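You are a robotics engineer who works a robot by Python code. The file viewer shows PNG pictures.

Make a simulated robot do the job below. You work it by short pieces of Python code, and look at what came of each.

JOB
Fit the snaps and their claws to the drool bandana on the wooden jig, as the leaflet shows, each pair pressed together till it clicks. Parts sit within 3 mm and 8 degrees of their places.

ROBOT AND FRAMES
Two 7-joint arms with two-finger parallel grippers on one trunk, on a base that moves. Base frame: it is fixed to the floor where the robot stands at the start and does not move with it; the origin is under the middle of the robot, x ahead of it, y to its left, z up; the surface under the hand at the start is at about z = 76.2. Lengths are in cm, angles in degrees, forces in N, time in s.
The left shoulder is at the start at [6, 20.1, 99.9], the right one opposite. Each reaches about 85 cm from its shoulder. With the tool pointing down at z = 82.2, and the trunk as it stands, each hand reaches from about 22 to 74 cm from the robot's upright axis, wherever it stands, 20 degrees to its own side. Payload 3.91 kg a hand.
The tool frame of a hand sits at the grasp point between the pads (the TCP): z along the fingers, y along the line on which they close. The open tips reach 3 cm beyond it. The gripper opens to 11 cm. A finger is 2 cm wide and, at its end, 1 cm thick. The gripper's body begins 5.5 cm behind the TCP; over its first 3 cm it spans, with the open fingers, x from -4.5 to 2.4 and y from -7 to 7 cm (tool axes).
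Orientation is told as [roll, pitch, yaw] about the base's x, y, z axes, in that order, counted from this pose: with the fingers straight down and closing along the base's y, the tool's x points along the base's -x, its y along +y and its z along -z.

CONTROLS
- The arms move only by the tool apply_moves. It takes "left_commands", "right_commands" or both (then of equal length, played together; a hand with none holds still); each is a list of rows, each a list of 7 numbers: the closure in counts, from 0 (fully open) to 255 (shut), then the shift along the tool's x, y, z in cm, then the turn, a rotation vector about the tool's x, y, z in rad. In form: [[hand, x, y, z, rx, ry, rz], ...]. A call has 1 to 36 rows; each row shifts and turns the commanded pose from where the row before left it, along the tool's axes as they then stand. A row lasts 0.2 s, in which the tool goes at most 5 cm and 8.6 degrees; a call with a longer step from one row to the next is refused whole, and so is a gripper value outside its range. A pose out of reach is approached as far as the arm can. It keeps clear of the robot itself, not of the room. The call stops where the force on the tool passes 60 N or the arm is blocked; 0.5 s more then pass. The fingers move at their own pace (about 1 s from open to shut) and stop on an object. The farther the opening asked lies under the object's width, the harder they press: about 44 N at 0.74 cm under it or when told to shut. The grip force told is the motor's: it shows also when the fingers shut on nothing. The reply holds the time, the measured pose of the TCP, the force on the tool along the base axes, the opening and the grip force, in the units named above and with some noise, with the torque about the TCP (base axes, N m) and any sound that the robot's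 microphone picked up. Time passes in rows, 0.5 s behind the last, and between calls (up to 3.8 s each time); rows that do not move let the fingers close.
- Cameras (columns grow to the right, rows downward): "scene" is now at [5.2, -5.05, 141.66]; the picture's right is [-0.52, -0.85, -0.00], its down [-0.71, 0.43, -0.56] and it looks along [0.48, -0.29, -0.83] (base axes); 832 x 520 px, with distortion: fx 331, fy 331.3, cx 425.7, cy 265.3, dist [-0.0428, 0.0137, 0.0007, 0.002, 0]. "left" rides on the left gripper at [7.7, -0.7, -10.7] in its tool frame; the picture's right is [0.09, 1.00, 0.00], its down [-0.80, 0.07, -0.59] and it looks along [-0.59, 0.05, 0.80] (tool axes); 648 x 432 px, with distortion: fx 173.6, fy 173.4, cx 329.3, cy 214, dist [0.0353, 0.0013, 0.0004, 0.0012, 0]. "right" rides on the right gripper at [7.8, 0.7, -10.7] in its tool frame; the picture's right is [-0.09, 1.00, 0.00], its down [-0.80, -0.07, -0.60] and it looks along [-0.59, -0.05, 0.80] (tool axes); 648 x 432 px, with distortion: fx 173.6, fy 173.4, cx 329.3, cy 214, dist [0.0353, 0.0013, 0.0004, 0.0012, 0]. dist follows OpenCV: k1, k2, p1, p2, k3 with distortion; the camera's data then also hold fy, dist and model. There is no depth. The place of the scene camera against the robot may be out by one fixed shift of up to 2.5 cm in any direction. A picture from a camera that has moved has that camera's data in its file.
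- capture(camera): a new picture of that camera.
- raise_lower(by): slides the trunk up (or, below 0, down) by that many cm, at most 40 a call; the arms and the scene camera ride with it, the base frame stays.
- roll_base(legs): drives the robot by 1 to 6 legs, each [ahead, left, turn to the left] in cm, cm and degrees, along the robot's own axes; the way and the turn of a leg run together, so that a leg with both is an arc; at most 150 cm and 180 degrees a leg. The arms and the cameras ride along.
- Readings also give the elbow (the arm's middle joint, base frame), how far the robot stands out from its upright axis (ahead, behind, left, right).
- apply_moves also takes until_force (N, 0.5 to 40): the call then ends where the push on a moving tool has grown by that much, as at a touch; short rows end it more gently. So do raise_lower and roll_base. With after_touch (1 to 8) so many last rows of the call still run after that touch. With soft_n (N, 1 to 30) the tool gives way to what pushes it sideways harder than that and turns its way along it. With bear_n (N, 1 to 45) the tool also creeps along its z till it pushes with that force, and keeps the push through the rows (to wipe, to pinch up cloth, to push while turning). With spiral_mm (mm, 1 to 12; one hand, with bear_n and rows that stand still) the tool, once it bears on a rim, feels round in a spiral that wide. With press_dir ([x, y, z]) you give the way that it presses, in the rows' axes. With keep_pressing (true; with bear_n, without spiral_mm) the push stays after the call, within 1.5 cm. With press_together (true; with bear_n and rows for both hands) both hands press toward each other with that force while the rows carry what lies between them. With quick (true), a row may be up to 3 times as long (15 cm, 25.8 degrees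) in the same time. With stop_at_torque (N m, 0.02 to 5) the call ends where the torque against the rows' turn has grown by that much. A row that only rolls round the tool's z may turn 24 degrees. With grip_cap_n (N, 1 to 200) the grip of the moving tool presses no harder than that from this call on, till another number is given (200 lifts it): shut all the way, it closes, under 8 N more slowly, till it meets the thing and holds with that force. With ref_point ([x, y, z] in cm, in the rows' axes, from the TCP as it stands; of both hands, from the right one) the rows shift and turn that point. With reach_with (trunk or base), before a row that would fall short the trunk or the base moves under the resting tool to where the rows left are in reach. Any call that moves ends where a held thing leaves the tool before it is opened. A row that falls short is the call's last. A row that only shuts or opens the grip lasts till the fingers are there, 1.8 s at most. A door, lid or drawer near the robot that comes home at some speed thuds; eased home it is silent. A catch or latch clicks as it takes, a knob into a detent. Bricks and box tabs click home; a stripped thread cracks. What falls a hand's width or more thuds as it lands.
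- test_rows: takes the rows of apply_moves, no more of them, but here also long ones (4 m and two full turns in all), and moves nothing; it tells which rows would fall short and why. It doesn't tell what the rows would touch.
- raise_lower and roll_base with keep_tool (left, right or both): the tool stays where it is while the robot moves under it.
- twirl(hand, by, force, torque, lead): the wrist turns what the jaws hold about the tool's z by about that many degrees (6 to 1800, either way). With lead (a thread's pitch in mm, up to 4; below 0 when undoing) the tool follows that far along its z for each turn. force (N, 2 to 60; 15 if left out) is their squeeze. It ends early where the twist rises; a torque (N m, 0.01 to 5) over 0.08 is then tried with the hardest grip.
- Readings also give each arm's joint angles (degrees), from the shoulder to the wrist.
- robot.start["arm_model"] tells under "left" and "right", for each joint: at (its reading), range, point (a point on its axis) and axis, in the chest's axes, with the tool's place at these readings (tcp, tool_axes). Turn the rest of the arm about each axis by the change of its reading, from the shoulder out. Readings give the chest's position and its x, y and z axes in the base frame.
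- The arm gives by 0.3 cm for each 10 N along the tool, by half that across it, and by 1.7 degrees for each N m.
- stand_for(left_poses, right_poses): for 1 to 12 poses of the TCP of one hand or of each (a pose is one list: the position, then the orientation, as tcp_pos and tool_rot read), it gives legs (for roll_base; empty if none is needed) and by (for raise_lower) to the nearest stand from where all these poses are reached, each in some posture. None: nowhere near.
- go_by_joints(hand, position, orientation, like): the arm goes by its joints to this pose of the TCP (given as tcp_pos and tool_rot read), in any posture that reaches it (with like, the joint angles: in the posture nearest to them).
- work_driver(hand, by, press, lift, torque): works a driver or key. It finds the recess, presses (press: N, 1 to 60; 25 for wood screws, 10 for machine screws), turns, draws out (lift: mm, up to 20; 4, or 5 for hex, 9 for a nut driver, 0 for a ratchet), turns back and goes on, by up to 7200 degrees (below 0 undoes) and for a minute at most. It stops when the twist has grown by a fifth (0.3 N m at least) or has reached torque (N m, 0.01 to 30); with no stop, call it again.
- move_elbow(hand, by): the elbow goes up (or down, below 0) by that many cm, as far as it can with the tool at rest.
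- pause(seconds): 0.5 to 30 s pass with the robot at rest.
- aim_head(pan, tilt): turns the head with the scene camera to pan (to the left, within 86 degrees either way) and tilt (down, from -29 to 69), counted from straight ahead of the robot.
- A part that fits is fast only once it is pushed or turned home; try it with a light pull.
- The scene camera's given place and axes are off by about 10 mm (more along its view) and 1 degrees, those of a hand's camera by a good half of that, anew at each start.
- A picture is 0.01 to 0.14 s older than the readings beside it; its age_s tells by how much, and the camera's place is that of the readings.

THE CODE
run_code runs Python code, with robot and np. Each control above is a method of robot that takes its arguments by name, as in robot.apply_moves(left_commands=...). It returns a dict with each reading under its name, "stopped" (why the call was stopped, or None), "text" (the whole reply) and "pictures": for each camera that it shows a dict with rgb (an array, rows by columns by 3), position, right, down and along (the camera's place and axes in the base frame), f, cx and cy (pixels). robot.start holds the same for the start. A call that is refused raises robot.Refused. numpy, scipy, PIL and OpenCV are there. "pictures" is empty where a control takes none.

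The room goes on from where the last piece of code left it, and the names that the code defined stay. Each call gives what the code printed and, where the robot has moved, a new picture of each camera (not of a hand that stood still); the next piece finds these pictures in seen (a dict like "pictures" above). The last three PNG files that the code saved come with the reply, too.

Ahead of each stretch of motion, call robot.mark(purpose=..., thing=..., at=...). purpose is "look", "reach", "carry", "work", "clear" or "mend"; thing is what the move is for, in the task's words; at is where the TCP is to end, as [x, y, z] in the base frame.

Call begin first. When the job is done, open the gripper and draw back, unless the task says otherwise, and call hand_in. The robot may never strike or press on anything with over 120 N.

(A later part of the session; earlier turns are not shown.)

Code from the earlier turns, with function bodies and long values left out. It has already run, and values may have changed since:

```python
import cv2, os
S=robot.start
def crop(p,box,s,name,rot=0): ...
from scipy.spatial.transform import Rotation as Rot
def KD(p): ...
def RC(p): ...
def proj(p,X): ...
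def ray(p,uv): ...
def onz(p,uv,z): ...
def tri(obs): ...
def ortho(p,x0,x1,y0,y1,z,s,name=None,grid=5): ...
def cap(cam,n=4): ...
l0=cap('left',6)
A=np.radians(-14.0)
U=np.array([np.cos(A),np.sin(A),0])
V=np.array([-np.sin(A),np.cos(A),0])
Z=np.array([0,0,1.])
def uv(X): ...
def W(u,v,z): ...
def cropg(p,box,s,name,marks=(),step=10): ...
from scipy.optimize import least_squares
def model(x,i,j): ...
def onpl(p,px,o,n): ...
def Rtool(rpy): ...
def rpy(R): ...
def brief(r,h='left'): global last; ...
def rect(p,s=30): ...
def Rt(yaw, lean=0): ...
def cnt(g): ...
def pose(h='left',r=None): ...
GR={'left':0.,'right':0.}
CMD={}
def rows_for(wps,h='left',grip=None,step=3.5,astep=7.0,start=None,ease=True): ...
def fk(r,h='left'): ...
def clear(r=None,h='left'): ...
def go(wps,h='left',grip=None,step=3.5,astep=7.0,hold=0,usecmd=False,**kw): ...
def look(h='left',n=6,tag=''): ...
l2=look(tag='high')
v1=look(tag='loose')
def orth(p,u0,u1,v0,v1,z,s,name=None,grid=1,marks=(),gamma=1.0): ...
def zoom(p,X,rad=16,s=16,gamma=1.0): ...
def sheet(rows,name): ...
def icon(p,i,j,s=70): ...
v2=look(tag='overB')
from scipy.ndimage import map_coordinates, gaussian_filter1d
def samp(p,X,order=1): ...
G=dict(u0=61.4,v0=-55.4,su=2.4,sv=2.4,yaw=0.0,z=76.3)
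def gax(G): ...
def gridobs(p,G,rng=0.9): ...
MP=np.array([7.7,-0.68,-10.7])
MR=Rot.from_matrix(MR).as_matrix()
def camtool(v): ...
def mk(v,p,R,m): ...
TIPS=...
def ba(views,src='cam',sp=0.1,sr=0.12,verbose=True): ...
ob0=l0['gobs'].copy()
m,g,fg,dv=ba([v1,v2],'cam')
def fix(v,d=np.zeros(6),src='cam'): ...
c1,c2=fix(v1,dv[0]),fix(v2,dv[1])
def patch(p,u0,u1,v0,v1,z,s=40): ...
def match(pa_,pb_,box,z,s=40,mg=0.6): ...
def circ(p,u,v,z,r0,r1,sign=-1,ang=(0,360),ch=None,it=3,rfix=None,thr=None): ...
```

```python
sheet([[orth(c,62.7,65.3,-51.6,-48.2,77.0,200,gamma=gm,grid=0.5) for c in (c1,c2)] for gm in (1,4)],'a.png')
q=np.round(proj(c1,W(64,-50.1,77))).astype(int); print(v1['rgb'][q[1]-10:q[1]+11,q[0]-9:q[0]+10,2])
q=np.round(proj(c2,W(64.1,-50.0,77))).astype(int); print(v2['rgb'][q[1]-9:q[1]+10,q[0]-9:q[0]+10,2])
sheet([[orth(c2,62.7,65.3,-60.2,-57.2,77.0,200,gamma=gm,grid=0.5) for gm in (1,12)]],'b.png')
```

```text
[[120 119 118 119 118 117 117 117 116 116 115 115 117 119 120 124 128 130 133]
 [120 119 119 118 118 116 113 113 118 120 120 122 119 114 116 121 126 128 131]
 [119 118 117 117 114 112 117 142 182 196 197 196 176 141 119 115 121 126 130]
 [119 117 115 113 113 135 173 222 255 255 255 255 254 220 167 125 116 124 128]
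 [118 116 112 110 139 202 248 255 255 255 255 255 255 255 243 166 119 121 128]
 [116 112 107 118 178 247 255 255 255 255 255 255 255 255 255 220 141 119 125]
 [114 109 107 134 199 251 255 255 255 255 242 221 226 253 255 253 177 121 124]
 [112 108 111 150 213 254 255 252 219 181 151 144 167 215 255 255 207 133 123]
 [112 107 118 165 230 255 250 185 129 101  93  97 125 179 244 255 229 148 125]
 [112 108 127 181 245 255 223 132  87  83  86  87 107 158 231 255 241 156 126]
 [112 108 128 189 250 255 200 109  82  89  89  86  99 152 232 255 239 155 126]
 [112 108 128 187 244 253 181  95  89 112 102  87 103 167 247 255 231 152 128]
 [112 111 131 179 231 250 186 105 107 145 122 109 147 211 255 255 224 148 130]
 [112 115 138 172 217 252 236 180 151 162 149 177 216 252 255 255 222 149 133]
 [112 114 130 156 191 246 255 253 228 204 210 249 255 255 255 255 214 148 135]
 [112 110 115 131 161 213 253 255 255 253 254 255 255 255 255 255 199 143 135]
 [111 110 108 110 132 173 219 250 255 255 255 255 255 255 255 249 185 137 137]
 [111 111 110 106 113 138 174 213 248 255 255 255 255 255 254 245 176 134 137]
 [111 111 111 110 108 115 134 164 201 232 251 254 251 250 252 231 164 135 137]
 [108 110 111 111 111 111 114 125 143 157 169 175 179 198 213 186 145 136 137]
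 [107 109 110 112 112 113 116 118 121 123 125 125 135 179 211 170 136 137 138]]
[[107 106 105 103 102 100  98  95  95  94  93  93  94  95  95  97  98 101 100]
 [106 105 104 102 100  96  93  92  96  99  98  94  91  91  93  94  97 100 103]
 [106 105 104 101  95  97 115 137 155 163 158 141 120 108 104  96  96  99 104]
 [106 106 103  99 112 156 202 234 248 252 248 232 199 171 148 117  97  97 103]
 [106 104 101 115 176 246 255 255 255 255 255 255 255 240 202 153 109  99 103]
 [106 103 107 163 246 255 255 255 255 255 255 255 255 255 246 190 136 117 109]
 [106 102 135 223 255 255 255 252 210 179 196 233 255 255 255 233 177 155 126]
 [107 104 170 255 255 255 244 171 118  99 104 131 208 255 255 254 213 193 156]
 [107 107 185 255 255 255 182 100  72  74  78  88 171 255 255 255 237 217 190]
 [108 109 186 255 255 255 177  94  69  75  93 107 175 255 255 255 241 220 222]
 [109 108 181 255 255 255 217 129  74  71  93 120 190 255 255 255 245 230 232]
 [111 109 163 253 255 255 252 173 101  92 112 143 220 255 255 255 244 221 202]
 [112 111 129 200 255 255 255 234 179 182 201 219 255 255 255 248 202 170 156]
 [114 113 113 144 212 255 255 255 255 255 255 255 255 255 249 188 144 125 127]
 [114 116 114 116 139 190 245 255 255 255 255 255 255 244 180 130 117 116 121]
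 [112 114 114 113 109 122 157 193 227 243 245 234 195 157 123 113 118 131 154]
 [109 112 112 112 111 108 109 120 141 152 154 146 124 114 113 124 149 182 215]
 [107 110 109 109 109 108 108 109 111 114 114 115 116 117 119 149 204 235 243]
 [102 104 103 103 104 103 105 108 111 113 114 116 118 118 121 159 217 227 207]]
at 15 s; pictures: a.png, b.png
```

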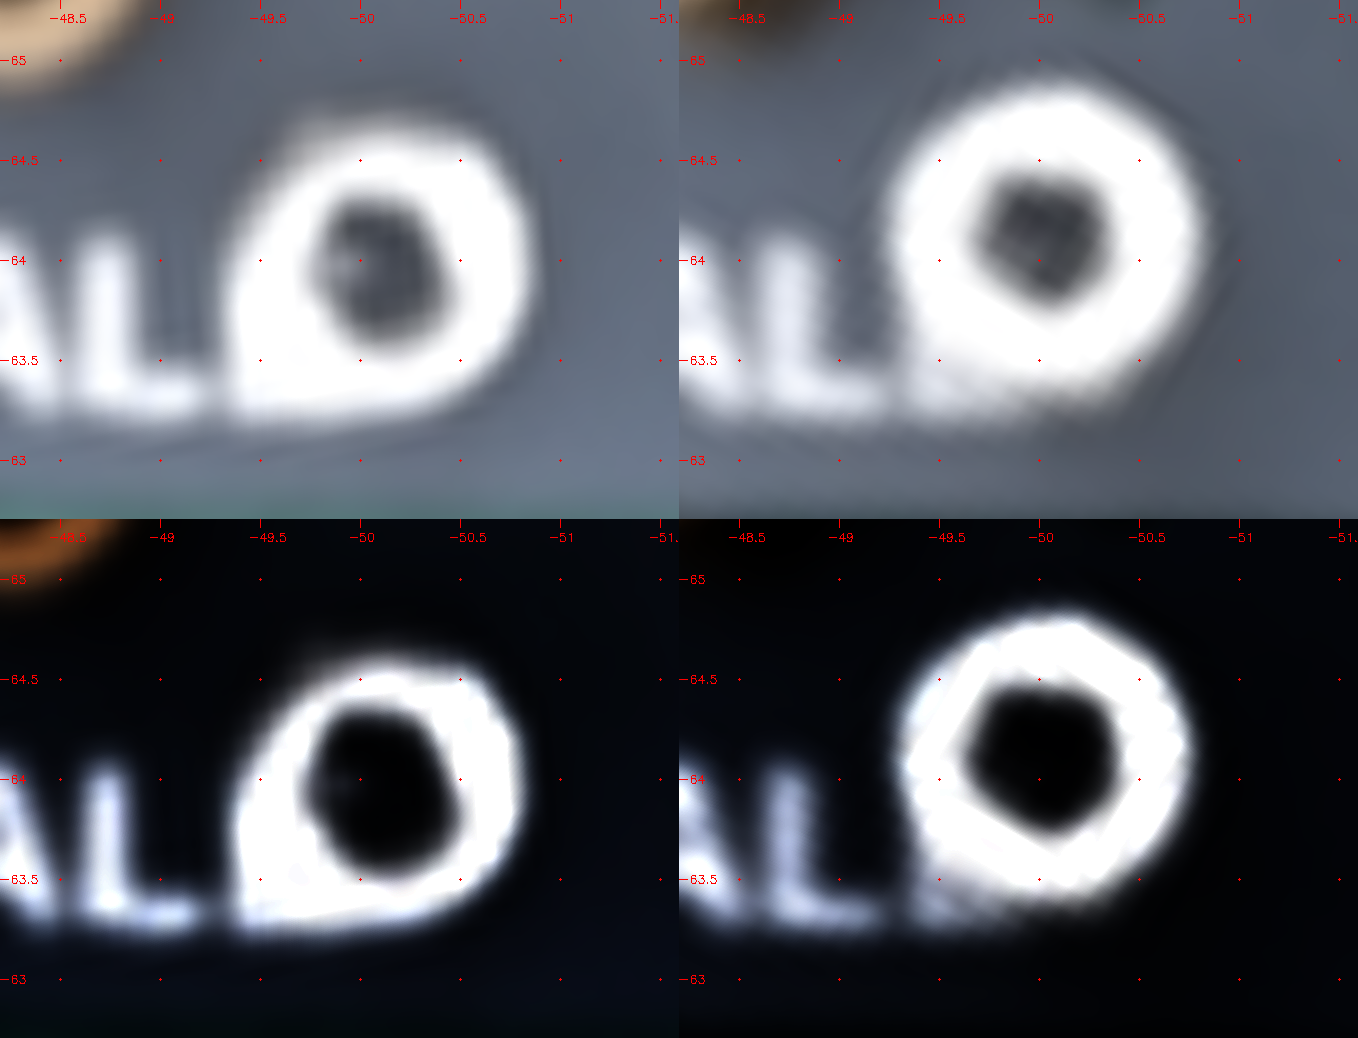

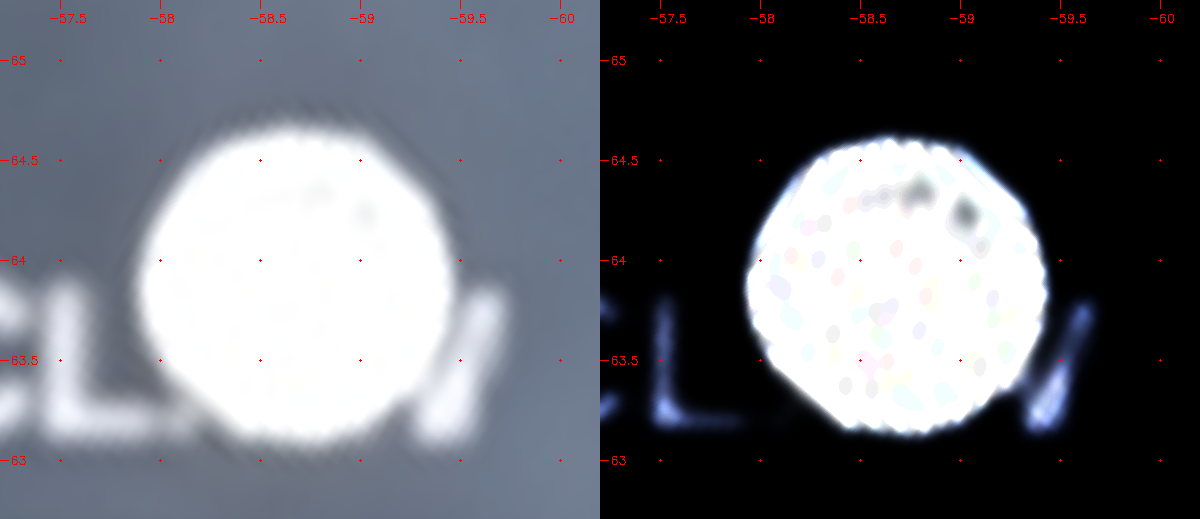

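```python
def rel(du,dv_,dz,h='left',R=None,**kw):
    p,R0_=CMD[h]; return go([(p+W(du,dv_,dz),R)],h,usecmd=True,**kw)
def down(dist,stepc=0.08,force=2.5,h='left',d=-Z,**kw):
    p,R=CMD[h]; n=int(np.ceil(dist/stepc)); s=R.T@(d*dist/n); p0=pose(h)[0]
    r=robot.apply_moves(**{h+'_commands':[[GR[h],*map(float,s),0,0,0]]*n},until_force=force,**kw); brief(r,h)
    mv=(pose(h)[0]-p0)@d; CMD[h]=(p+d*(mv if r['stopped'] else dist),R); print('  went',round(mv,2)); return r
robot.mark(purpose='reach',thing='first ring claw',at=list(W(64,-50.2,79.9)))
r=rel(0.14,-0.40,-1.8,step=1.2)
v3=look(tag='B low'); c3=fix(v3); k,e=circ(c3,64,-50.2,77.35,0.5,1.0); print(k,e,uv(c3['P']))
r=down(1.4)
v4=look(tag='B touch'); c4=fix(v4); k,e=circ(c4,64,-50.2,c4['P'][2]-3+0.3,0.5,1.0); print(k,e,uv(c4['P']))
sheet([[zoom(c,(331,192),36,9) for c in (v3,v4)]],'a.png'); clear()
```

```text
t 16.2 stop None | uvz [ 63.94 -50.14  80.79] rot [0.1, 0.0, 41.0] F [-0.7, -0.3, 0.4] T [-0.01, -0.03, -0.01] gap 2.62 grip 0.0 
  elbow [ 46.5  -36.63 123.24] q [-25.7, 79.9, -19.0, 63.0, 0.1, 45.0, 92.3] chest [0.79, -36.2, 113.05] base [0.66, -35.93, -30.2]
  extra {"left joints allow a turn about the tool's z of": [290.0, -100.0]}
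  rows 4 err uvz [-0.2   0.06  0.09] ang [0.08 0.07 0.  ]
  axis-to-leaflet {'upper': 20.4, 'fore': 9.2, 'hand': 13.5} shoulder [ 20.84 -17.15 113.07]
  view 3 mount [  7.62  -0.86 -10.63]
[ 64.17 -50.22   0.75] 0.007573275816852909 [ 64.15 -50.18  80.72]
t 19.1 stop stopped in row 12 (left hand): the force on the tool changed by as much as was asked; the commanded pose now lies on the row's line, as far along as the tool got | uvz [ 63.94 -50.13  79.98] rot [0.1, 0.0, 41.0] F [0.1, 0.0, 0.1] T [-0.03, 0.0, 0.0] gap 2.62 grip 0.1 
  elbow [ 46.75 -36.91 122.96] q [-25.5, 80.9, -19.0, 62.5, 0.1, 44.5, 92.3] chest [0.79, -36.2, 113.05] base [0.66, -35.93, -30.2]
  extra {"left joints allow a turn about the tool's z of": [290.0, -100.0], 'stopped in row 12 (left hand)': "the force on the tool changed by as much as was asked; the commanded pose now lies on the row's line, as far along as the tool got"}
  went 0.81
  view 4 mount [  7.79  -0.71 -10.57]
[ 64.   -50.23   0.74] 0.010502296466200366 [ 63.93 -50.23  79.85]
  axis-to-leaflet {'upper': 20.0, 'fore': 8.9, 'hand': 13.6} shoulder [ 20.84 -17.15 113.07]
at 19 s; pictures: scene, left, a.png
```

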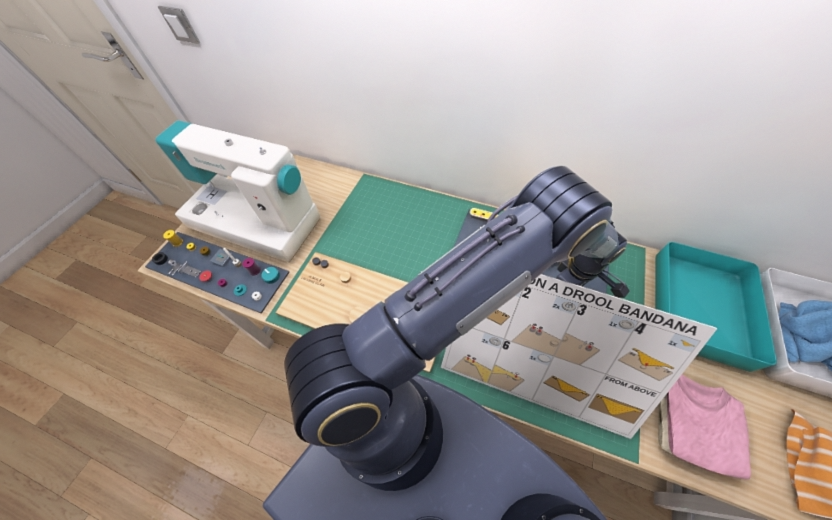

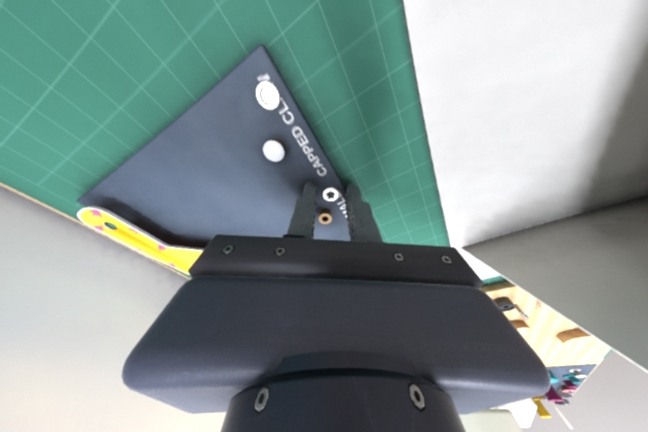

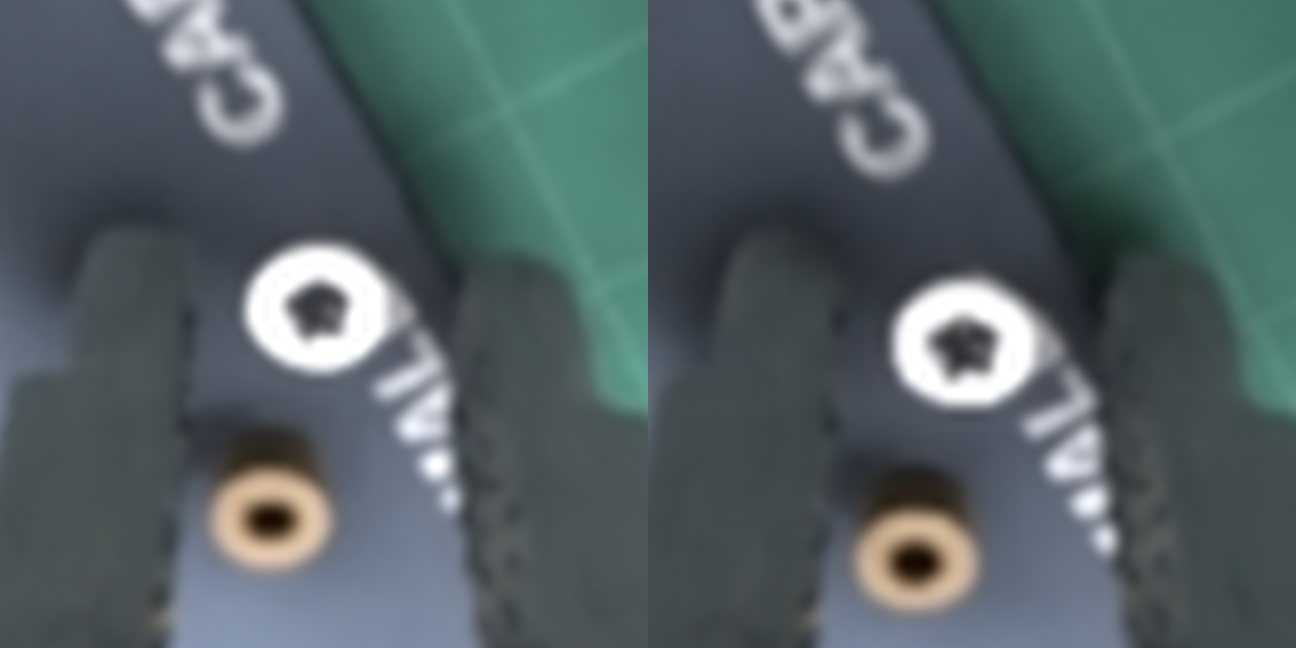

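```python
def fix(v,d=np.zeros(6),src='tcp'):
    p,R=camtool(v) if src=='cam' else (v['tcp'],v['R']); return mk(v,p+d[:3],Rot.from_rotvec(d[3:]).as_matrix()@R,m)
def grip(c,h='left',n=1,**kw):
    r=robot.apply_moves(**{h+'_commands':[[c,0,0,0,0,0,0]]*n},**kw); GR[h]=c; brief(r,h); return r
def brief(r,h='left'):
    global last
    last=r
    print('t',r['time'],'stop',r['stopped'],'| uvz',uv(r[h+'_tcp_pos']),'rot',r[h+'_tool_rot'],'F',r[h+'_contact_force'],'T',r[h+'_torque'],'gap',r[h+'_finger_gap'],'grip',r[h+'_gripper_force'])
    ex={k:v for k,v in r.items() if k not in S and k!='pictures' and 'joints allow' not in k and not k.startswith('stopped')}
    if ex: print('  extra',ex)
r=grip(255,grip_cap_n=14)
v5=look(tag='B gripped')
robot.mark(purpose='carry',thing='first ring claw',at=list(W(51.6,15,82)))
if 1.0<r['left_finger_gap']<1.6:
    r=rel(0,0,3.0,step=1.5)
    v6=look(tag='B lifted')
    sheet([[zoom(c,(331,192),30,11) for c in (v5,v6)]],'a.png')
sheet([[orth(fix(c),62.7,65.3,-60.2,-57.2,77.4,170,gamma=4,grid=0.5) for c in (v3,v4)]],'b.png')
```

```text
t 20.9 stop None | uvz [ 63.93 -50.17  79.97] rot [0.1, 0.0, 41.0] F [-0.6, -0.2, 1.9] T [-0.03, -0.03, -0.02] gap 1.37 grip 12.7
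  extra {'left_mean force': [0.09, -0.16, 0.34], 'right_mean force': [-0.11, -0.21, 0.18]}
  view 5 mount [  7.78  -0.72 -10.57]
t 22.1 stop None | uvz [ 64.09 -50.2   82.95] rot [0.1, 0.0, 41.0] F [-0.4, -0.3, 0.0] T [0.0, 0.0, -0.01] gap 1.37 grip 12.7
  rows 4 err uvz [-0.05  0.    0.06] ang [0.08 0.07 0.  ]
  axis-to-leaflet {'upper': 22.0, 'fore': 10.4, 'hand': 13.5} shoulder [ 20.84 -17.15 113.07]
  view 6 mount [  7.73  -0.8  -10.79]
at 22 s; pictures: scene, left, a.png, b.png
```

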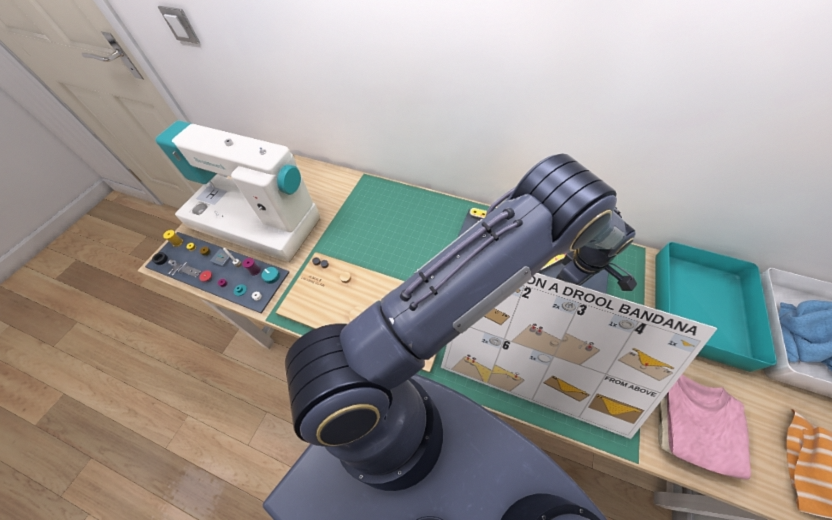

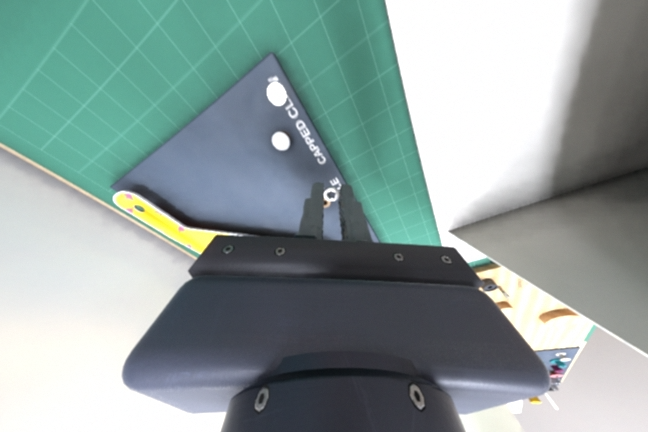

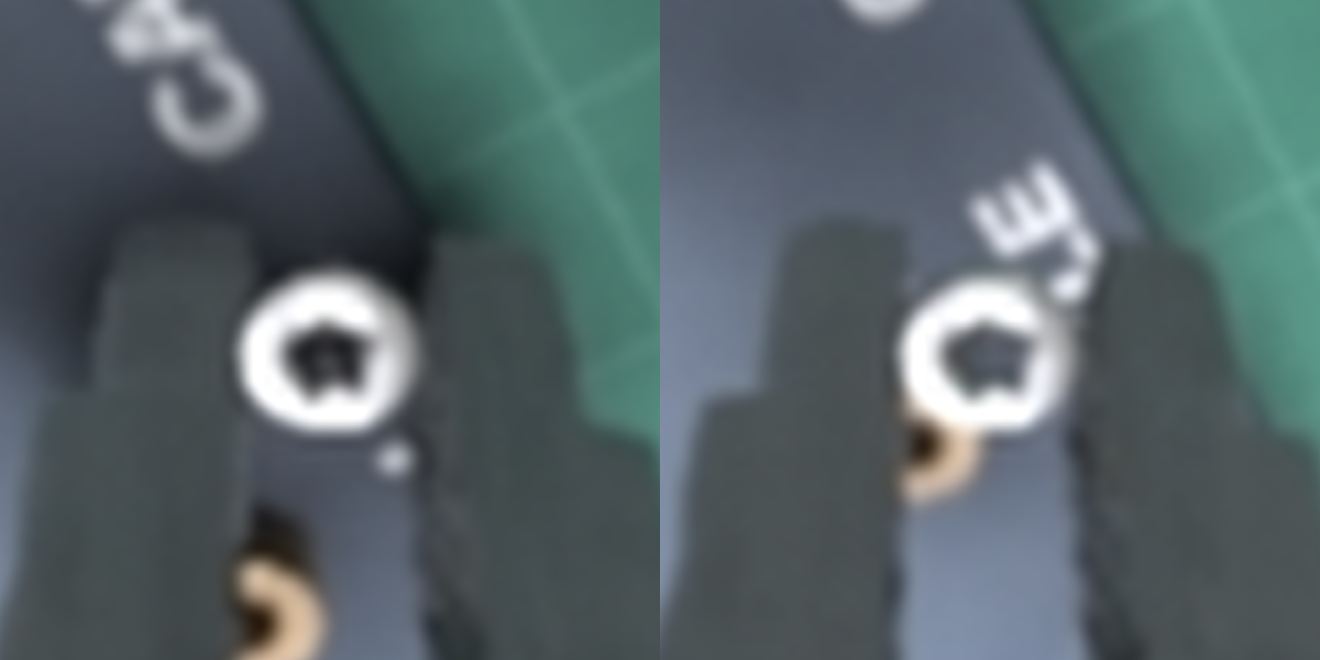

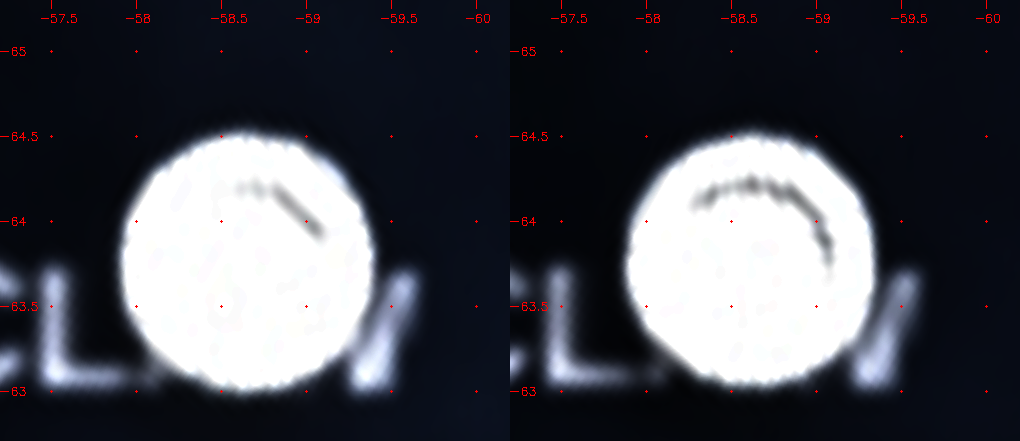

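```python
robot.mark(purpose='carry',thing='first ring claw',at=list(W(51.6,15,82)))
r=go([(W(65,-42,84.5),Rt(55)),(W(64,-25,84.5),Rt(76))],usecmd=True)
v7=look(tag='pegs'); c7=fix(v7)
orth(c7,61,70,-39,-17,77.0,66,'a.png')
orth(c7,45,88,-42,-10,77.0,30,'b.png',grid=5)
```

```text
t 24.5 stop None | uvz [ 63.89 -24.95  84.57] rot [0.0, 0.2, 76.0] F [0.8, 0.0, 0.5] T [0.0, 0.03, 0.0] gap 1.37 grip 12.8
  rows 10 err uvz [-0.11  0.05  0.07] ang [-0.19  0.05 -0.  ]
  axis-to-leaflet {'upper': 25.9, 'fore': 12.1, 'hand': 12.9} shoulder [ 20.87 -17.04 112.91]
  view 7 mount [  7.7   -0.79 -10.73]
at 25 s; pictures: scene, left, a.png, b.png
```

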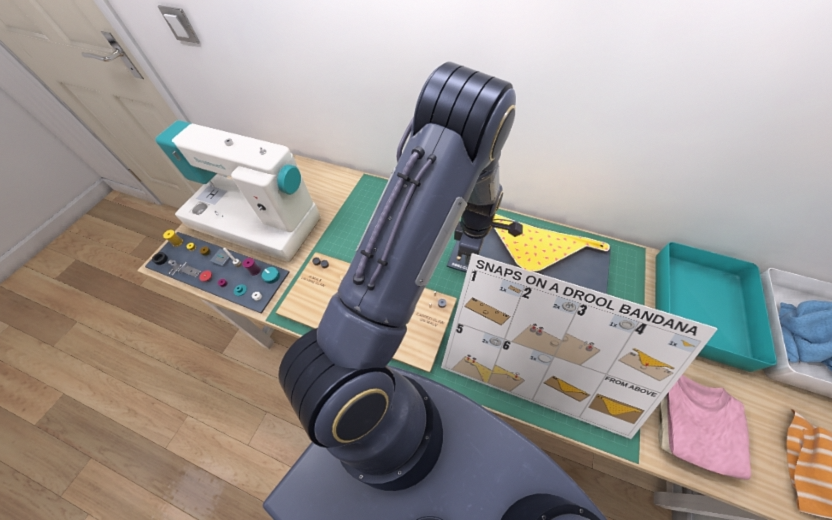

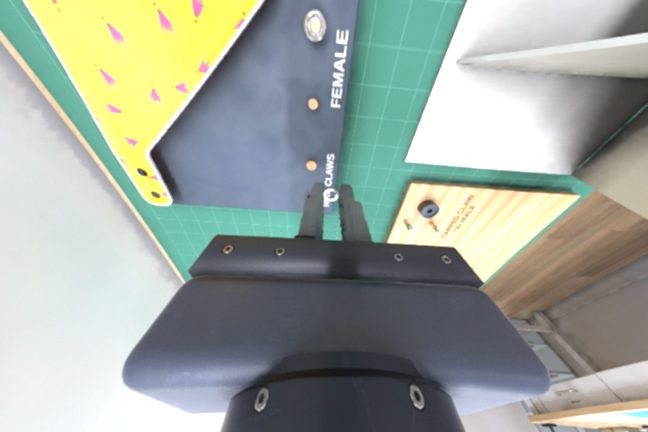

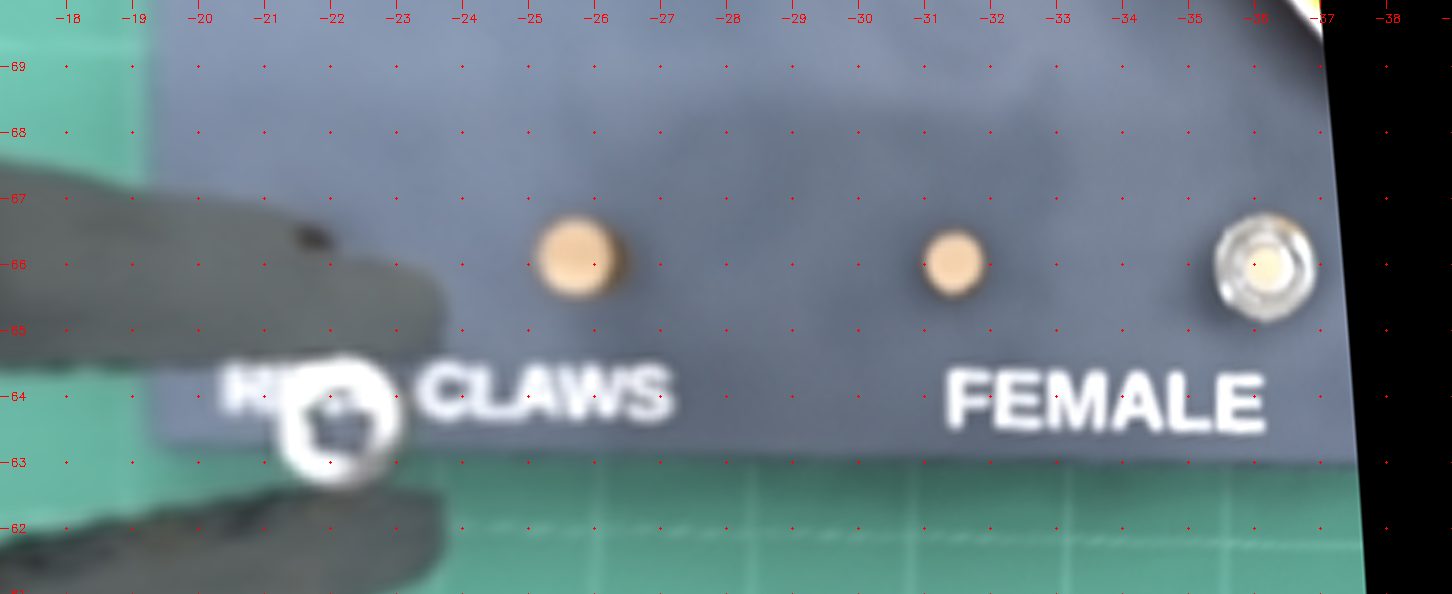

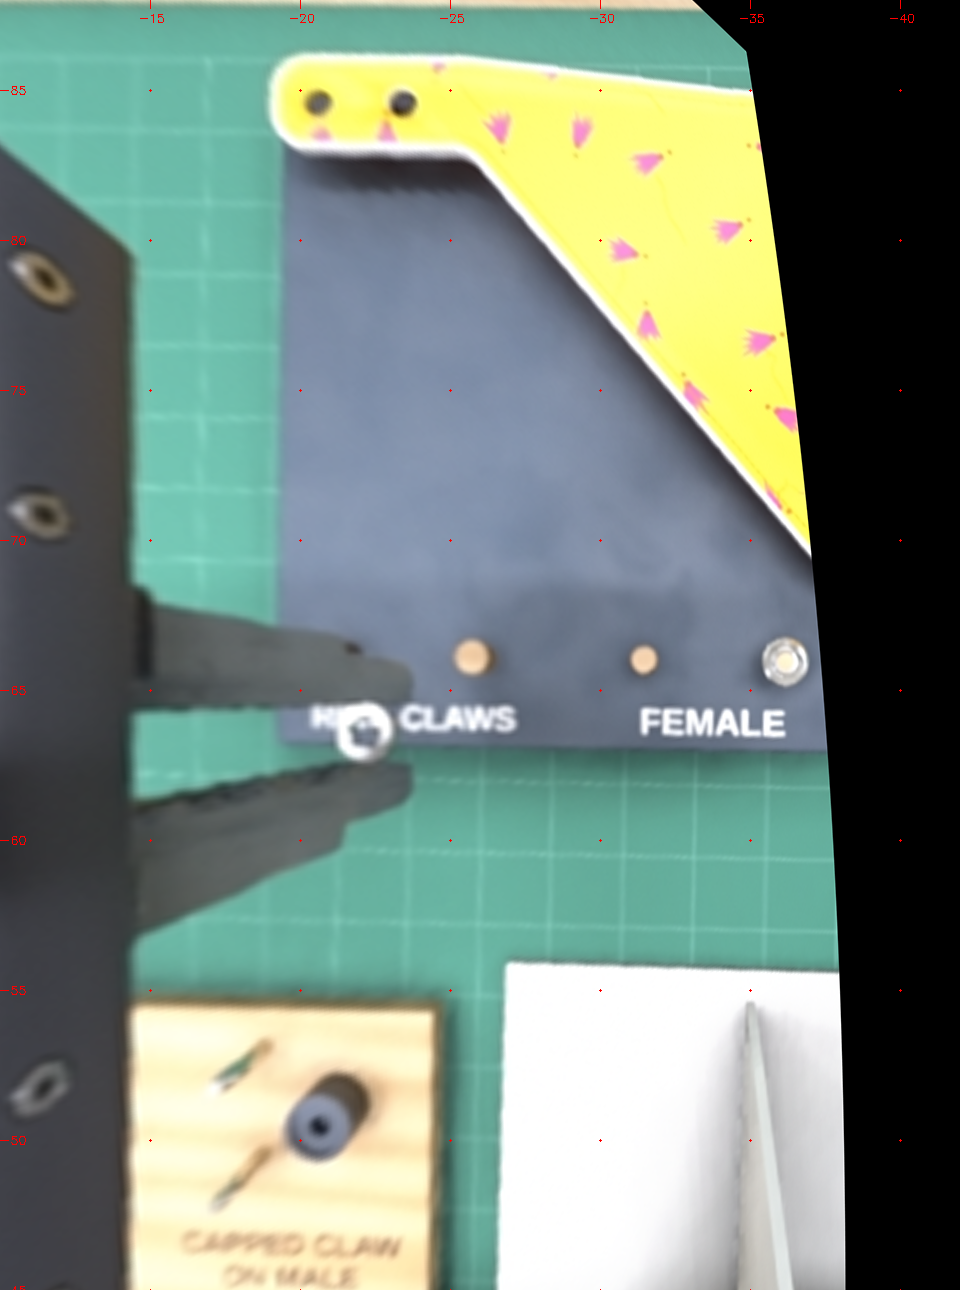

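```python
r=go([(W(61.5,-8,86),None),(W(51.7,14.6,84.3),None)],usecmd=True)
v8=look(tag='over L1'); c8=fix(v8)
orth(c8,47,57,3,19,78.8,85,'a.png')
sheet([[zoom(v8,(331,175),50,8),zoom(v7,(315,26),25,16,1.5)]],'b.png')
```

```text
t 28.3 stop None | uvz [51.62 14.63 84.27] rot [0.1, 0.2, 75.9] F [0.5, 0.0, 0.0] T [-0.01, 0.0, 0.02] gap 1.37 grip 13.0
  rows 14 err uvz [-0.08  0.03 -0.03] ang [-0.17  0.15 -0.1 ]
  axis-to-leaflet {'upper': 32.3, 'fore': 38.3, 'hand': 41.0} shoulder [ 20.87 -17.03 112.99]
  view 8 mount [  7.82  -0.73 -10.66]
at 28 s; pictures: scene, left, a.png, b.png
```

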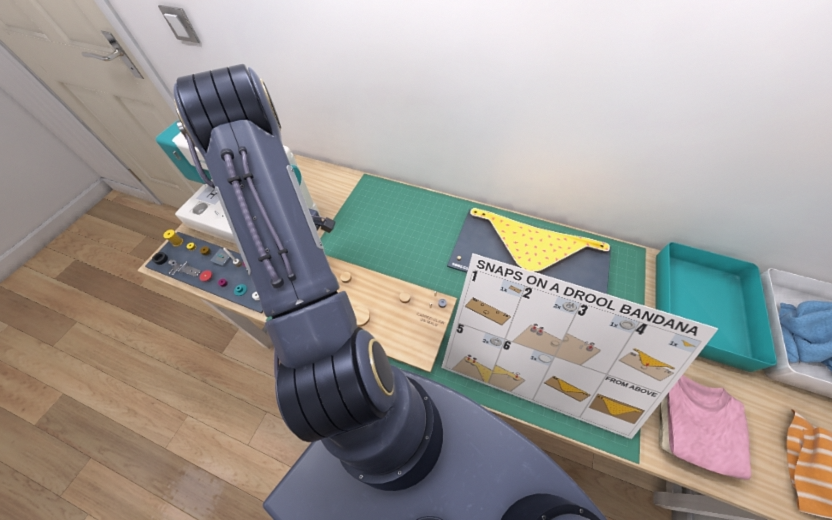

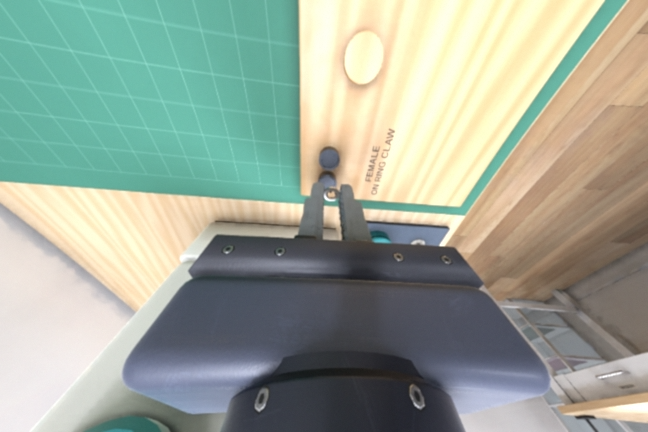

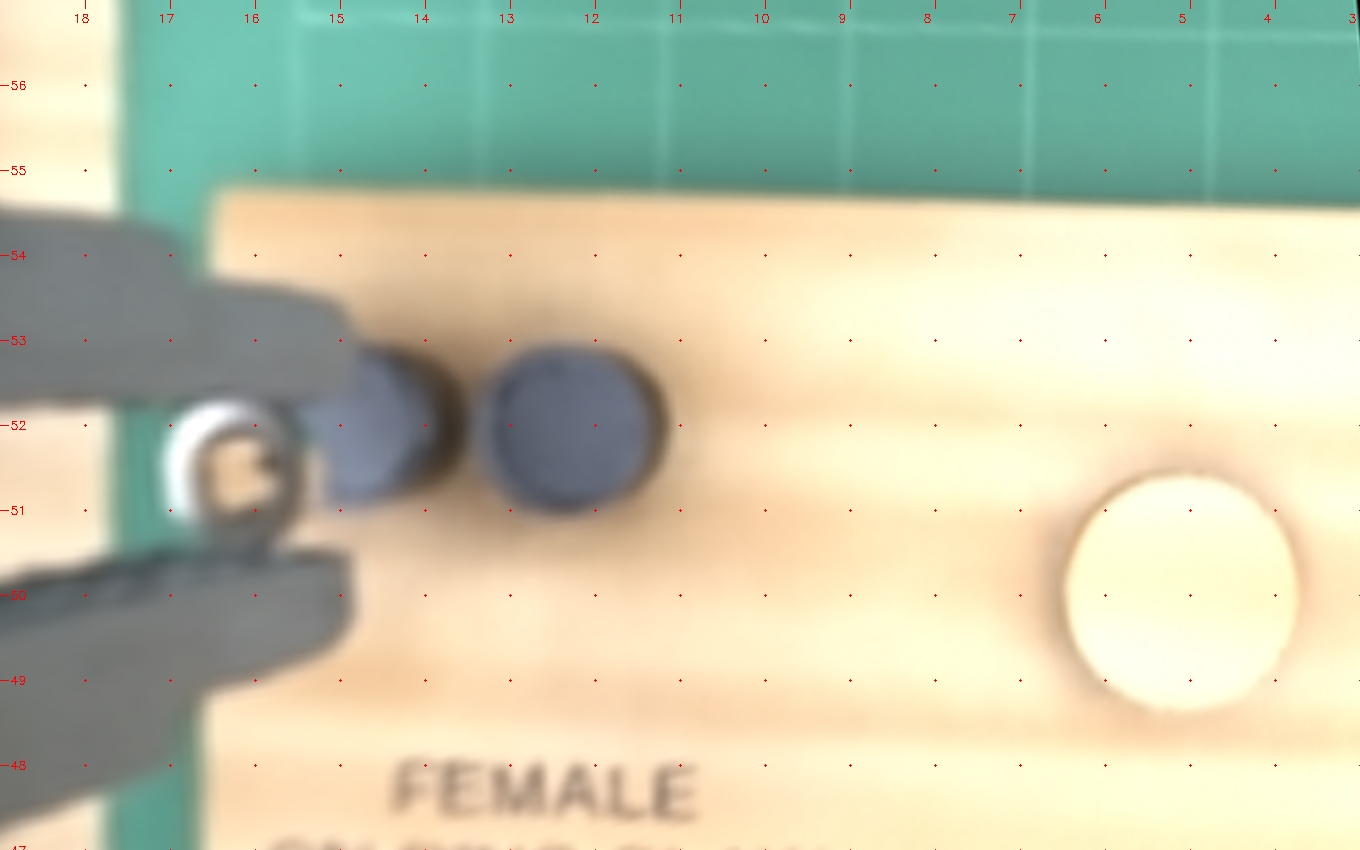

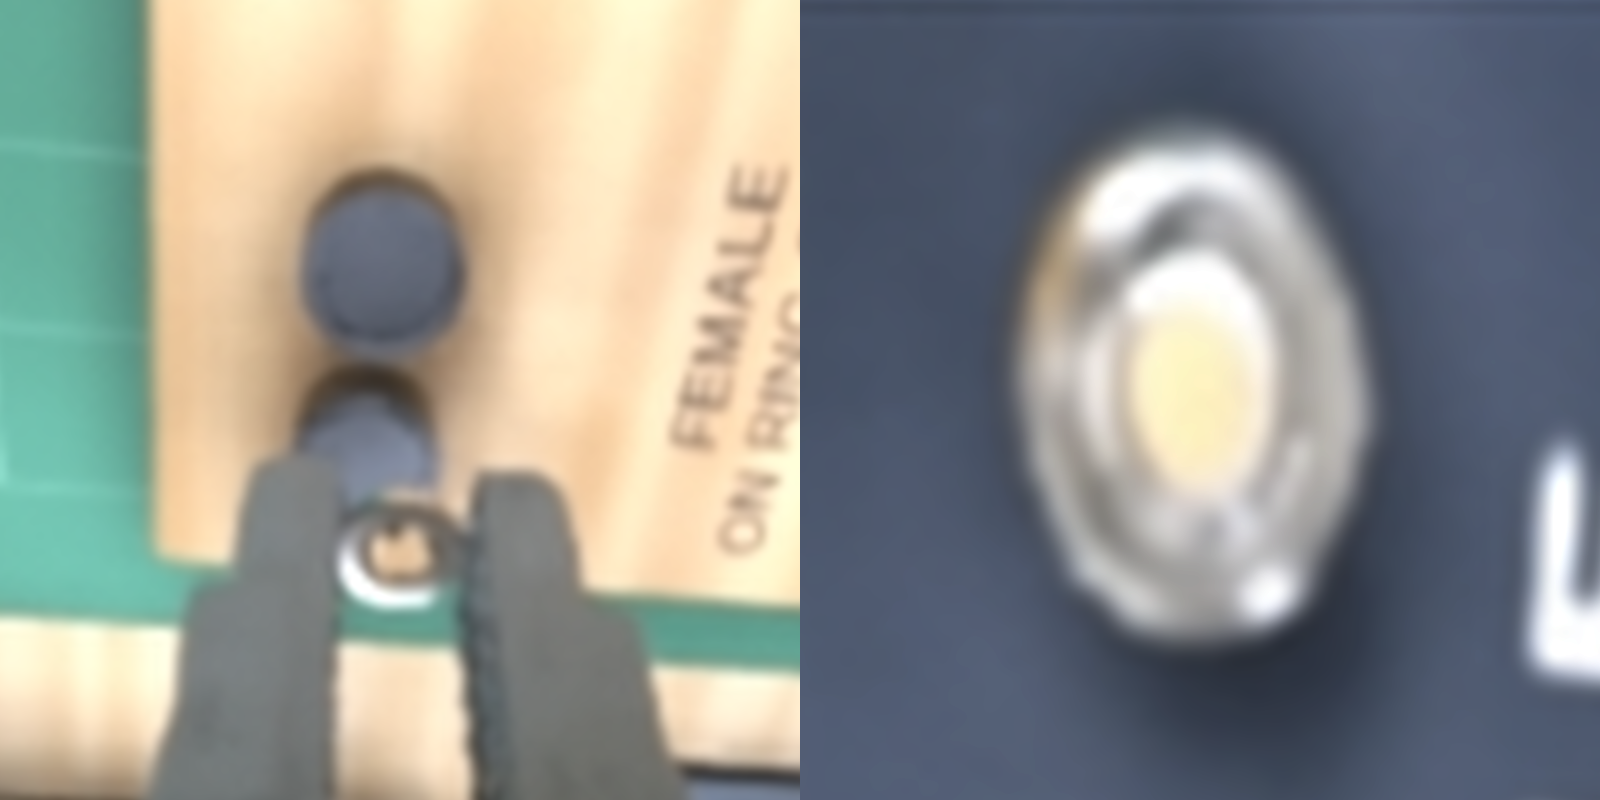

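```python
G.update(dict(u0=61.35,v0=-55.6,su=2.46,sv=2.455,yaw=-0.0199,z=76.3))
def addg(vs):
    for v in vs:
        o=gridobs(fix(v),G); v['gobs']=o
        print(v['tag'],[(int((o[:,0]==ax).sum()),round(float(np.median(o[o[:,0]==ax,6])),2)) for ax in (0,1)] if len(o) else None)
addg([v1,v2,v4,v6,v7,v8])
BV=[v1,v2,v4,v6,v7]
m,G,fg,dv=ba(BV,'tcp'); addg([v8]); BV.append(v8)
m,G,fg,dv=ba(BV,'tcp')
for v,d in zip(BV,dv): v['d']=d
def fx(v): return fix(v,v.get('d',np.zeros(6)))
sheet([[orth(fx(c),48,56,-25,-16,79.3,70) for c in (v2,v7)]],'a.png')
```

```text
loose [(27, 0.02), (13, -0.08)]
overB [(47, -0.02), (34, 0.05)]
B touch [(37, -0.06), (27, 0.0)]
B lifted [(55, 0.07), (39, -0.06)]
pegs [(39, -0.01), (29, 0.38)]
over L1 [(51, -0.35), (2, 0.16)]
tcp cost 38.0 399 m [ 0.28 -0.21 -0.57] [-0.   -0.02 -0.79] {'u0': 61.3502, 'v0': -55.5987, 'su': 2.4889, 'sv': 2.4862, 'yaw': -0.0178, 'z': 76.1621} [0.96 0.07 3.  ]
    [-0.01  0.13 -0.03] [-0.02  0.03  0.03]
    [ 0.01 -0.07  0.03] [-0.   -0.04  0.01]
    [ 0.03 -0.01  0.05] [-0.01 -0.05 -0.02]
    [-0.08  0.03  0.01] [-0.01  0.05 -0.02]
    [ 0.04 -0.05 -0.04] [0.02 0.03 0.01]
over L1 [(44, -0.19), (52, 0.29)]
tcp cost 45.1 501 m [ 0.28 -0.22 -0.58] [-0.02 -0.07 -0.73] {'u0': 61.358, 'v0': -55.6219, 'su': 2.5001, 'sv': 2.4973, 'yaw': -0.0162, 'z': 76.0913} [0.96 0.07 3.  ]
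    [ 0.    0.13 -0.02] [-0.02  0.02  0.04]
    [ 0.   -0.09  0.03] [ 0.   -0.05  0.02]
    [ 0.03 -0.04  0.03] [-0.   -0.06 -0.01]
    [-0.09  0.    0.01] [-0.01  0.04 -0.01]
    [ 0.01  0.04 -0.03] [0.04 0.03 0.02]
    [ 0.03 -0.03  0.  ] [-0.07  0.01 -0.01]
at 28 s; pictures: a.png
```

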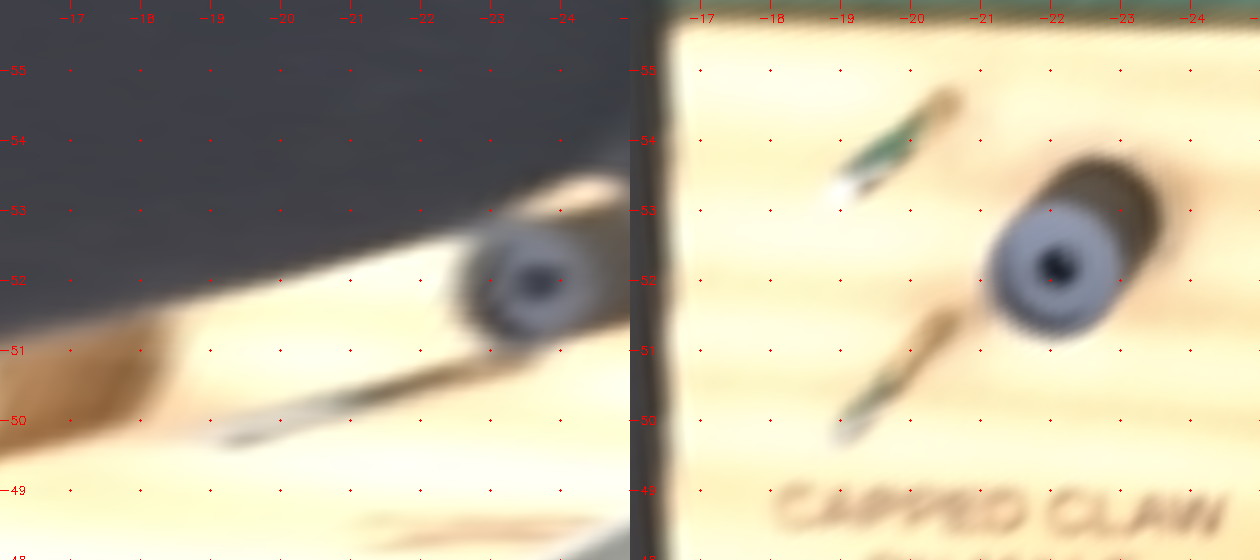

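```python
def tri2(lst,z): 
    X,e=tri([(c,proj(c,W(u,v,z))) for c,u,v in lst]); return uv(X),e
c2,c7,c8=fx(v2),fx(v7),fx(v8)
print('R die',tri2([(c2,51.95,-23.65),(c7,52.17,-22.08)],79.3))
print('pin top',tri2([(c2,49.75,-19.3),(c7,49.85,-19.05)],79.3),'pin foot',tri2([(c2,50.9,-23.5),(c7,51.4,-20.55)],79.3))
for z in (78.2,78.5): print(z,circ(c8,52,12.4,z,0.7,1.3,1,ang=(-10,190)))
def inhand(v,zt=2.8,r0=0.5,r1=0.9,sign=-1,ang=(0,360)):
    c=fix(v); o=uv(c['P']+c['Q']@[0,0,zt]); k,e=circ(c,o[0],o[1],o[2],r0,r1,sign,ang); return np.r_[c['Q'].T@(W(k[0],k[1],o[2])-c['P']),k[2],e]
for v in (v4,v5,v6,v7): print(inhand(v),inhand(v,r0=.15,r1=.55,sign=1))
print(inhand(v8,r0=.15,r1=.55,sign=-1))
q=mk(v8,np.zeros(3),np.eye(3),m)
th=np.radians(np.arange(0,360,15)); ring=lambda c,r_:np.c_[c[0]+r_*np.cos(th),c[1]+r_*np.sin(th),np.full(len(th),c[2])]
sheet([[cropg(v,(310,175,352,212),16,None,marks=[proj(q,ring([0,0,2.8],.7))]+[proj(q,[sx*.96,sy*.755,3]) for sx in (-1,1) for sy in (-1,1)]) for v in (v6,v8)]],'a.png')
```

```text
R die (array([ 51.42, -21.44,  78.33]), [array([-0.1, -0. ]), array([0.1, 0. ])])
pin top (array([ 49.65, -18.88,  79.12]), [array([-0.2, -0.1]), array([0.2, 0.1])]) pin foot (array([ 49.72, -19.04,  77.32]), [array([-0.5, -0.2]), array([0.4, 0.2])])
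78.2 (array([51.97, 12.39,  1.05]), 0.02204194134980917)
78.5 (array([51.97, 12.46,  1.04]), 0.018514741332474403)
[-0.09 -0.06  2.8   0.74  0.01] [-0.1  -0.06  2.8   0.33  0.01]
[-0.09  0.    2.8   0.75  0.01] [-0.13 -0.02  2.8   0.35  0.02]
[-0.13 -0.02  2.8   0.73  0.01] [-0.13 -0.02  2.8   0.37  0.01]
[-0.15 -0.03  2.8   0.72  0.01] [-0.12 -0.01  2.8   0.38  0.01]
[-0.03  0.01  2.8   0.32  0.02]
at 28 s; pictures: a.png
```

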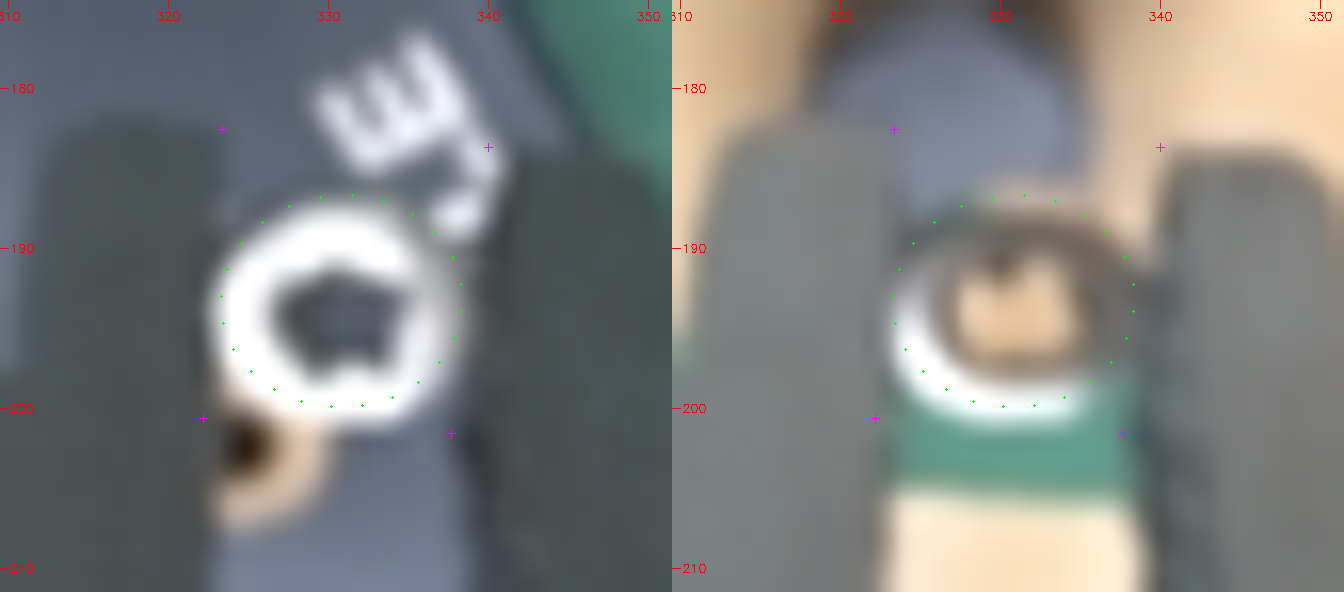

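```python
blue=(-1,0,1)
k2,e=circ(c8,51.97,12.44,78.4,0.7,1.3,-1,ch=blue); print(k2,e)
k1,e=circ(c8,52,15.0,78.4,0.7,1.3,-1,ch=(0,0,1),ang=(215,345),rfix=None); print(k1,e)
print(circ(c8,51.97,12.44,78.4,0.7,1.3,-1,ch=(0,0,1),ang=(215,345)))
k1,e=circ(c8,52,15.0,78.4,0.7,1.3,-1,ch=blue,ang=(130,345)); print(k1,e)
orth(c8,50,54,10.5,17.5,78.4,180,'a.png',marks=[k2,k1],grid=0.5)
for c,z in ((fix(l0),78.4),):
    a=circ(c,52,15,z,0.6,1.5,-1,ch=blue); b=circ(c,52,12.4,z,0.6,1.5,-1,ch=blue); print(a,b)
for z in (78,78.3): print(circ(c7,83.3,-21.3,z,0.15,0.8,1),circ(c7,83.3,-23.9,z,0.15,0.8,1))
```

```text
[51.98 12.49  1.05] 0.020705820146309603
[52.06 14.64  0.74] 0.00461685561993924
(array([51.98, 12.37,  0.92]), 0.007502965224491625)
[52.02 15.07  1.03] 0.016647217417967406
(array([51.88, 14.97,  0.98]), 0.05222624104135365) (array([51.93, 12.48,  0.99]), 0.050187004688645016)
(array([ 83.48, -21.17,   0.4 ]), 0.013637472397279471) (array([ 83.45, -23.85,   0.4 ]), 0.011189611271104821)
(array([ 83.17, -21.37,   0.4 ]), 0.011867271818802542) (array([ 83.13, -24.  ,   0.39]), 0.012458174763734828)
at 28 s; pictures: a.png
```

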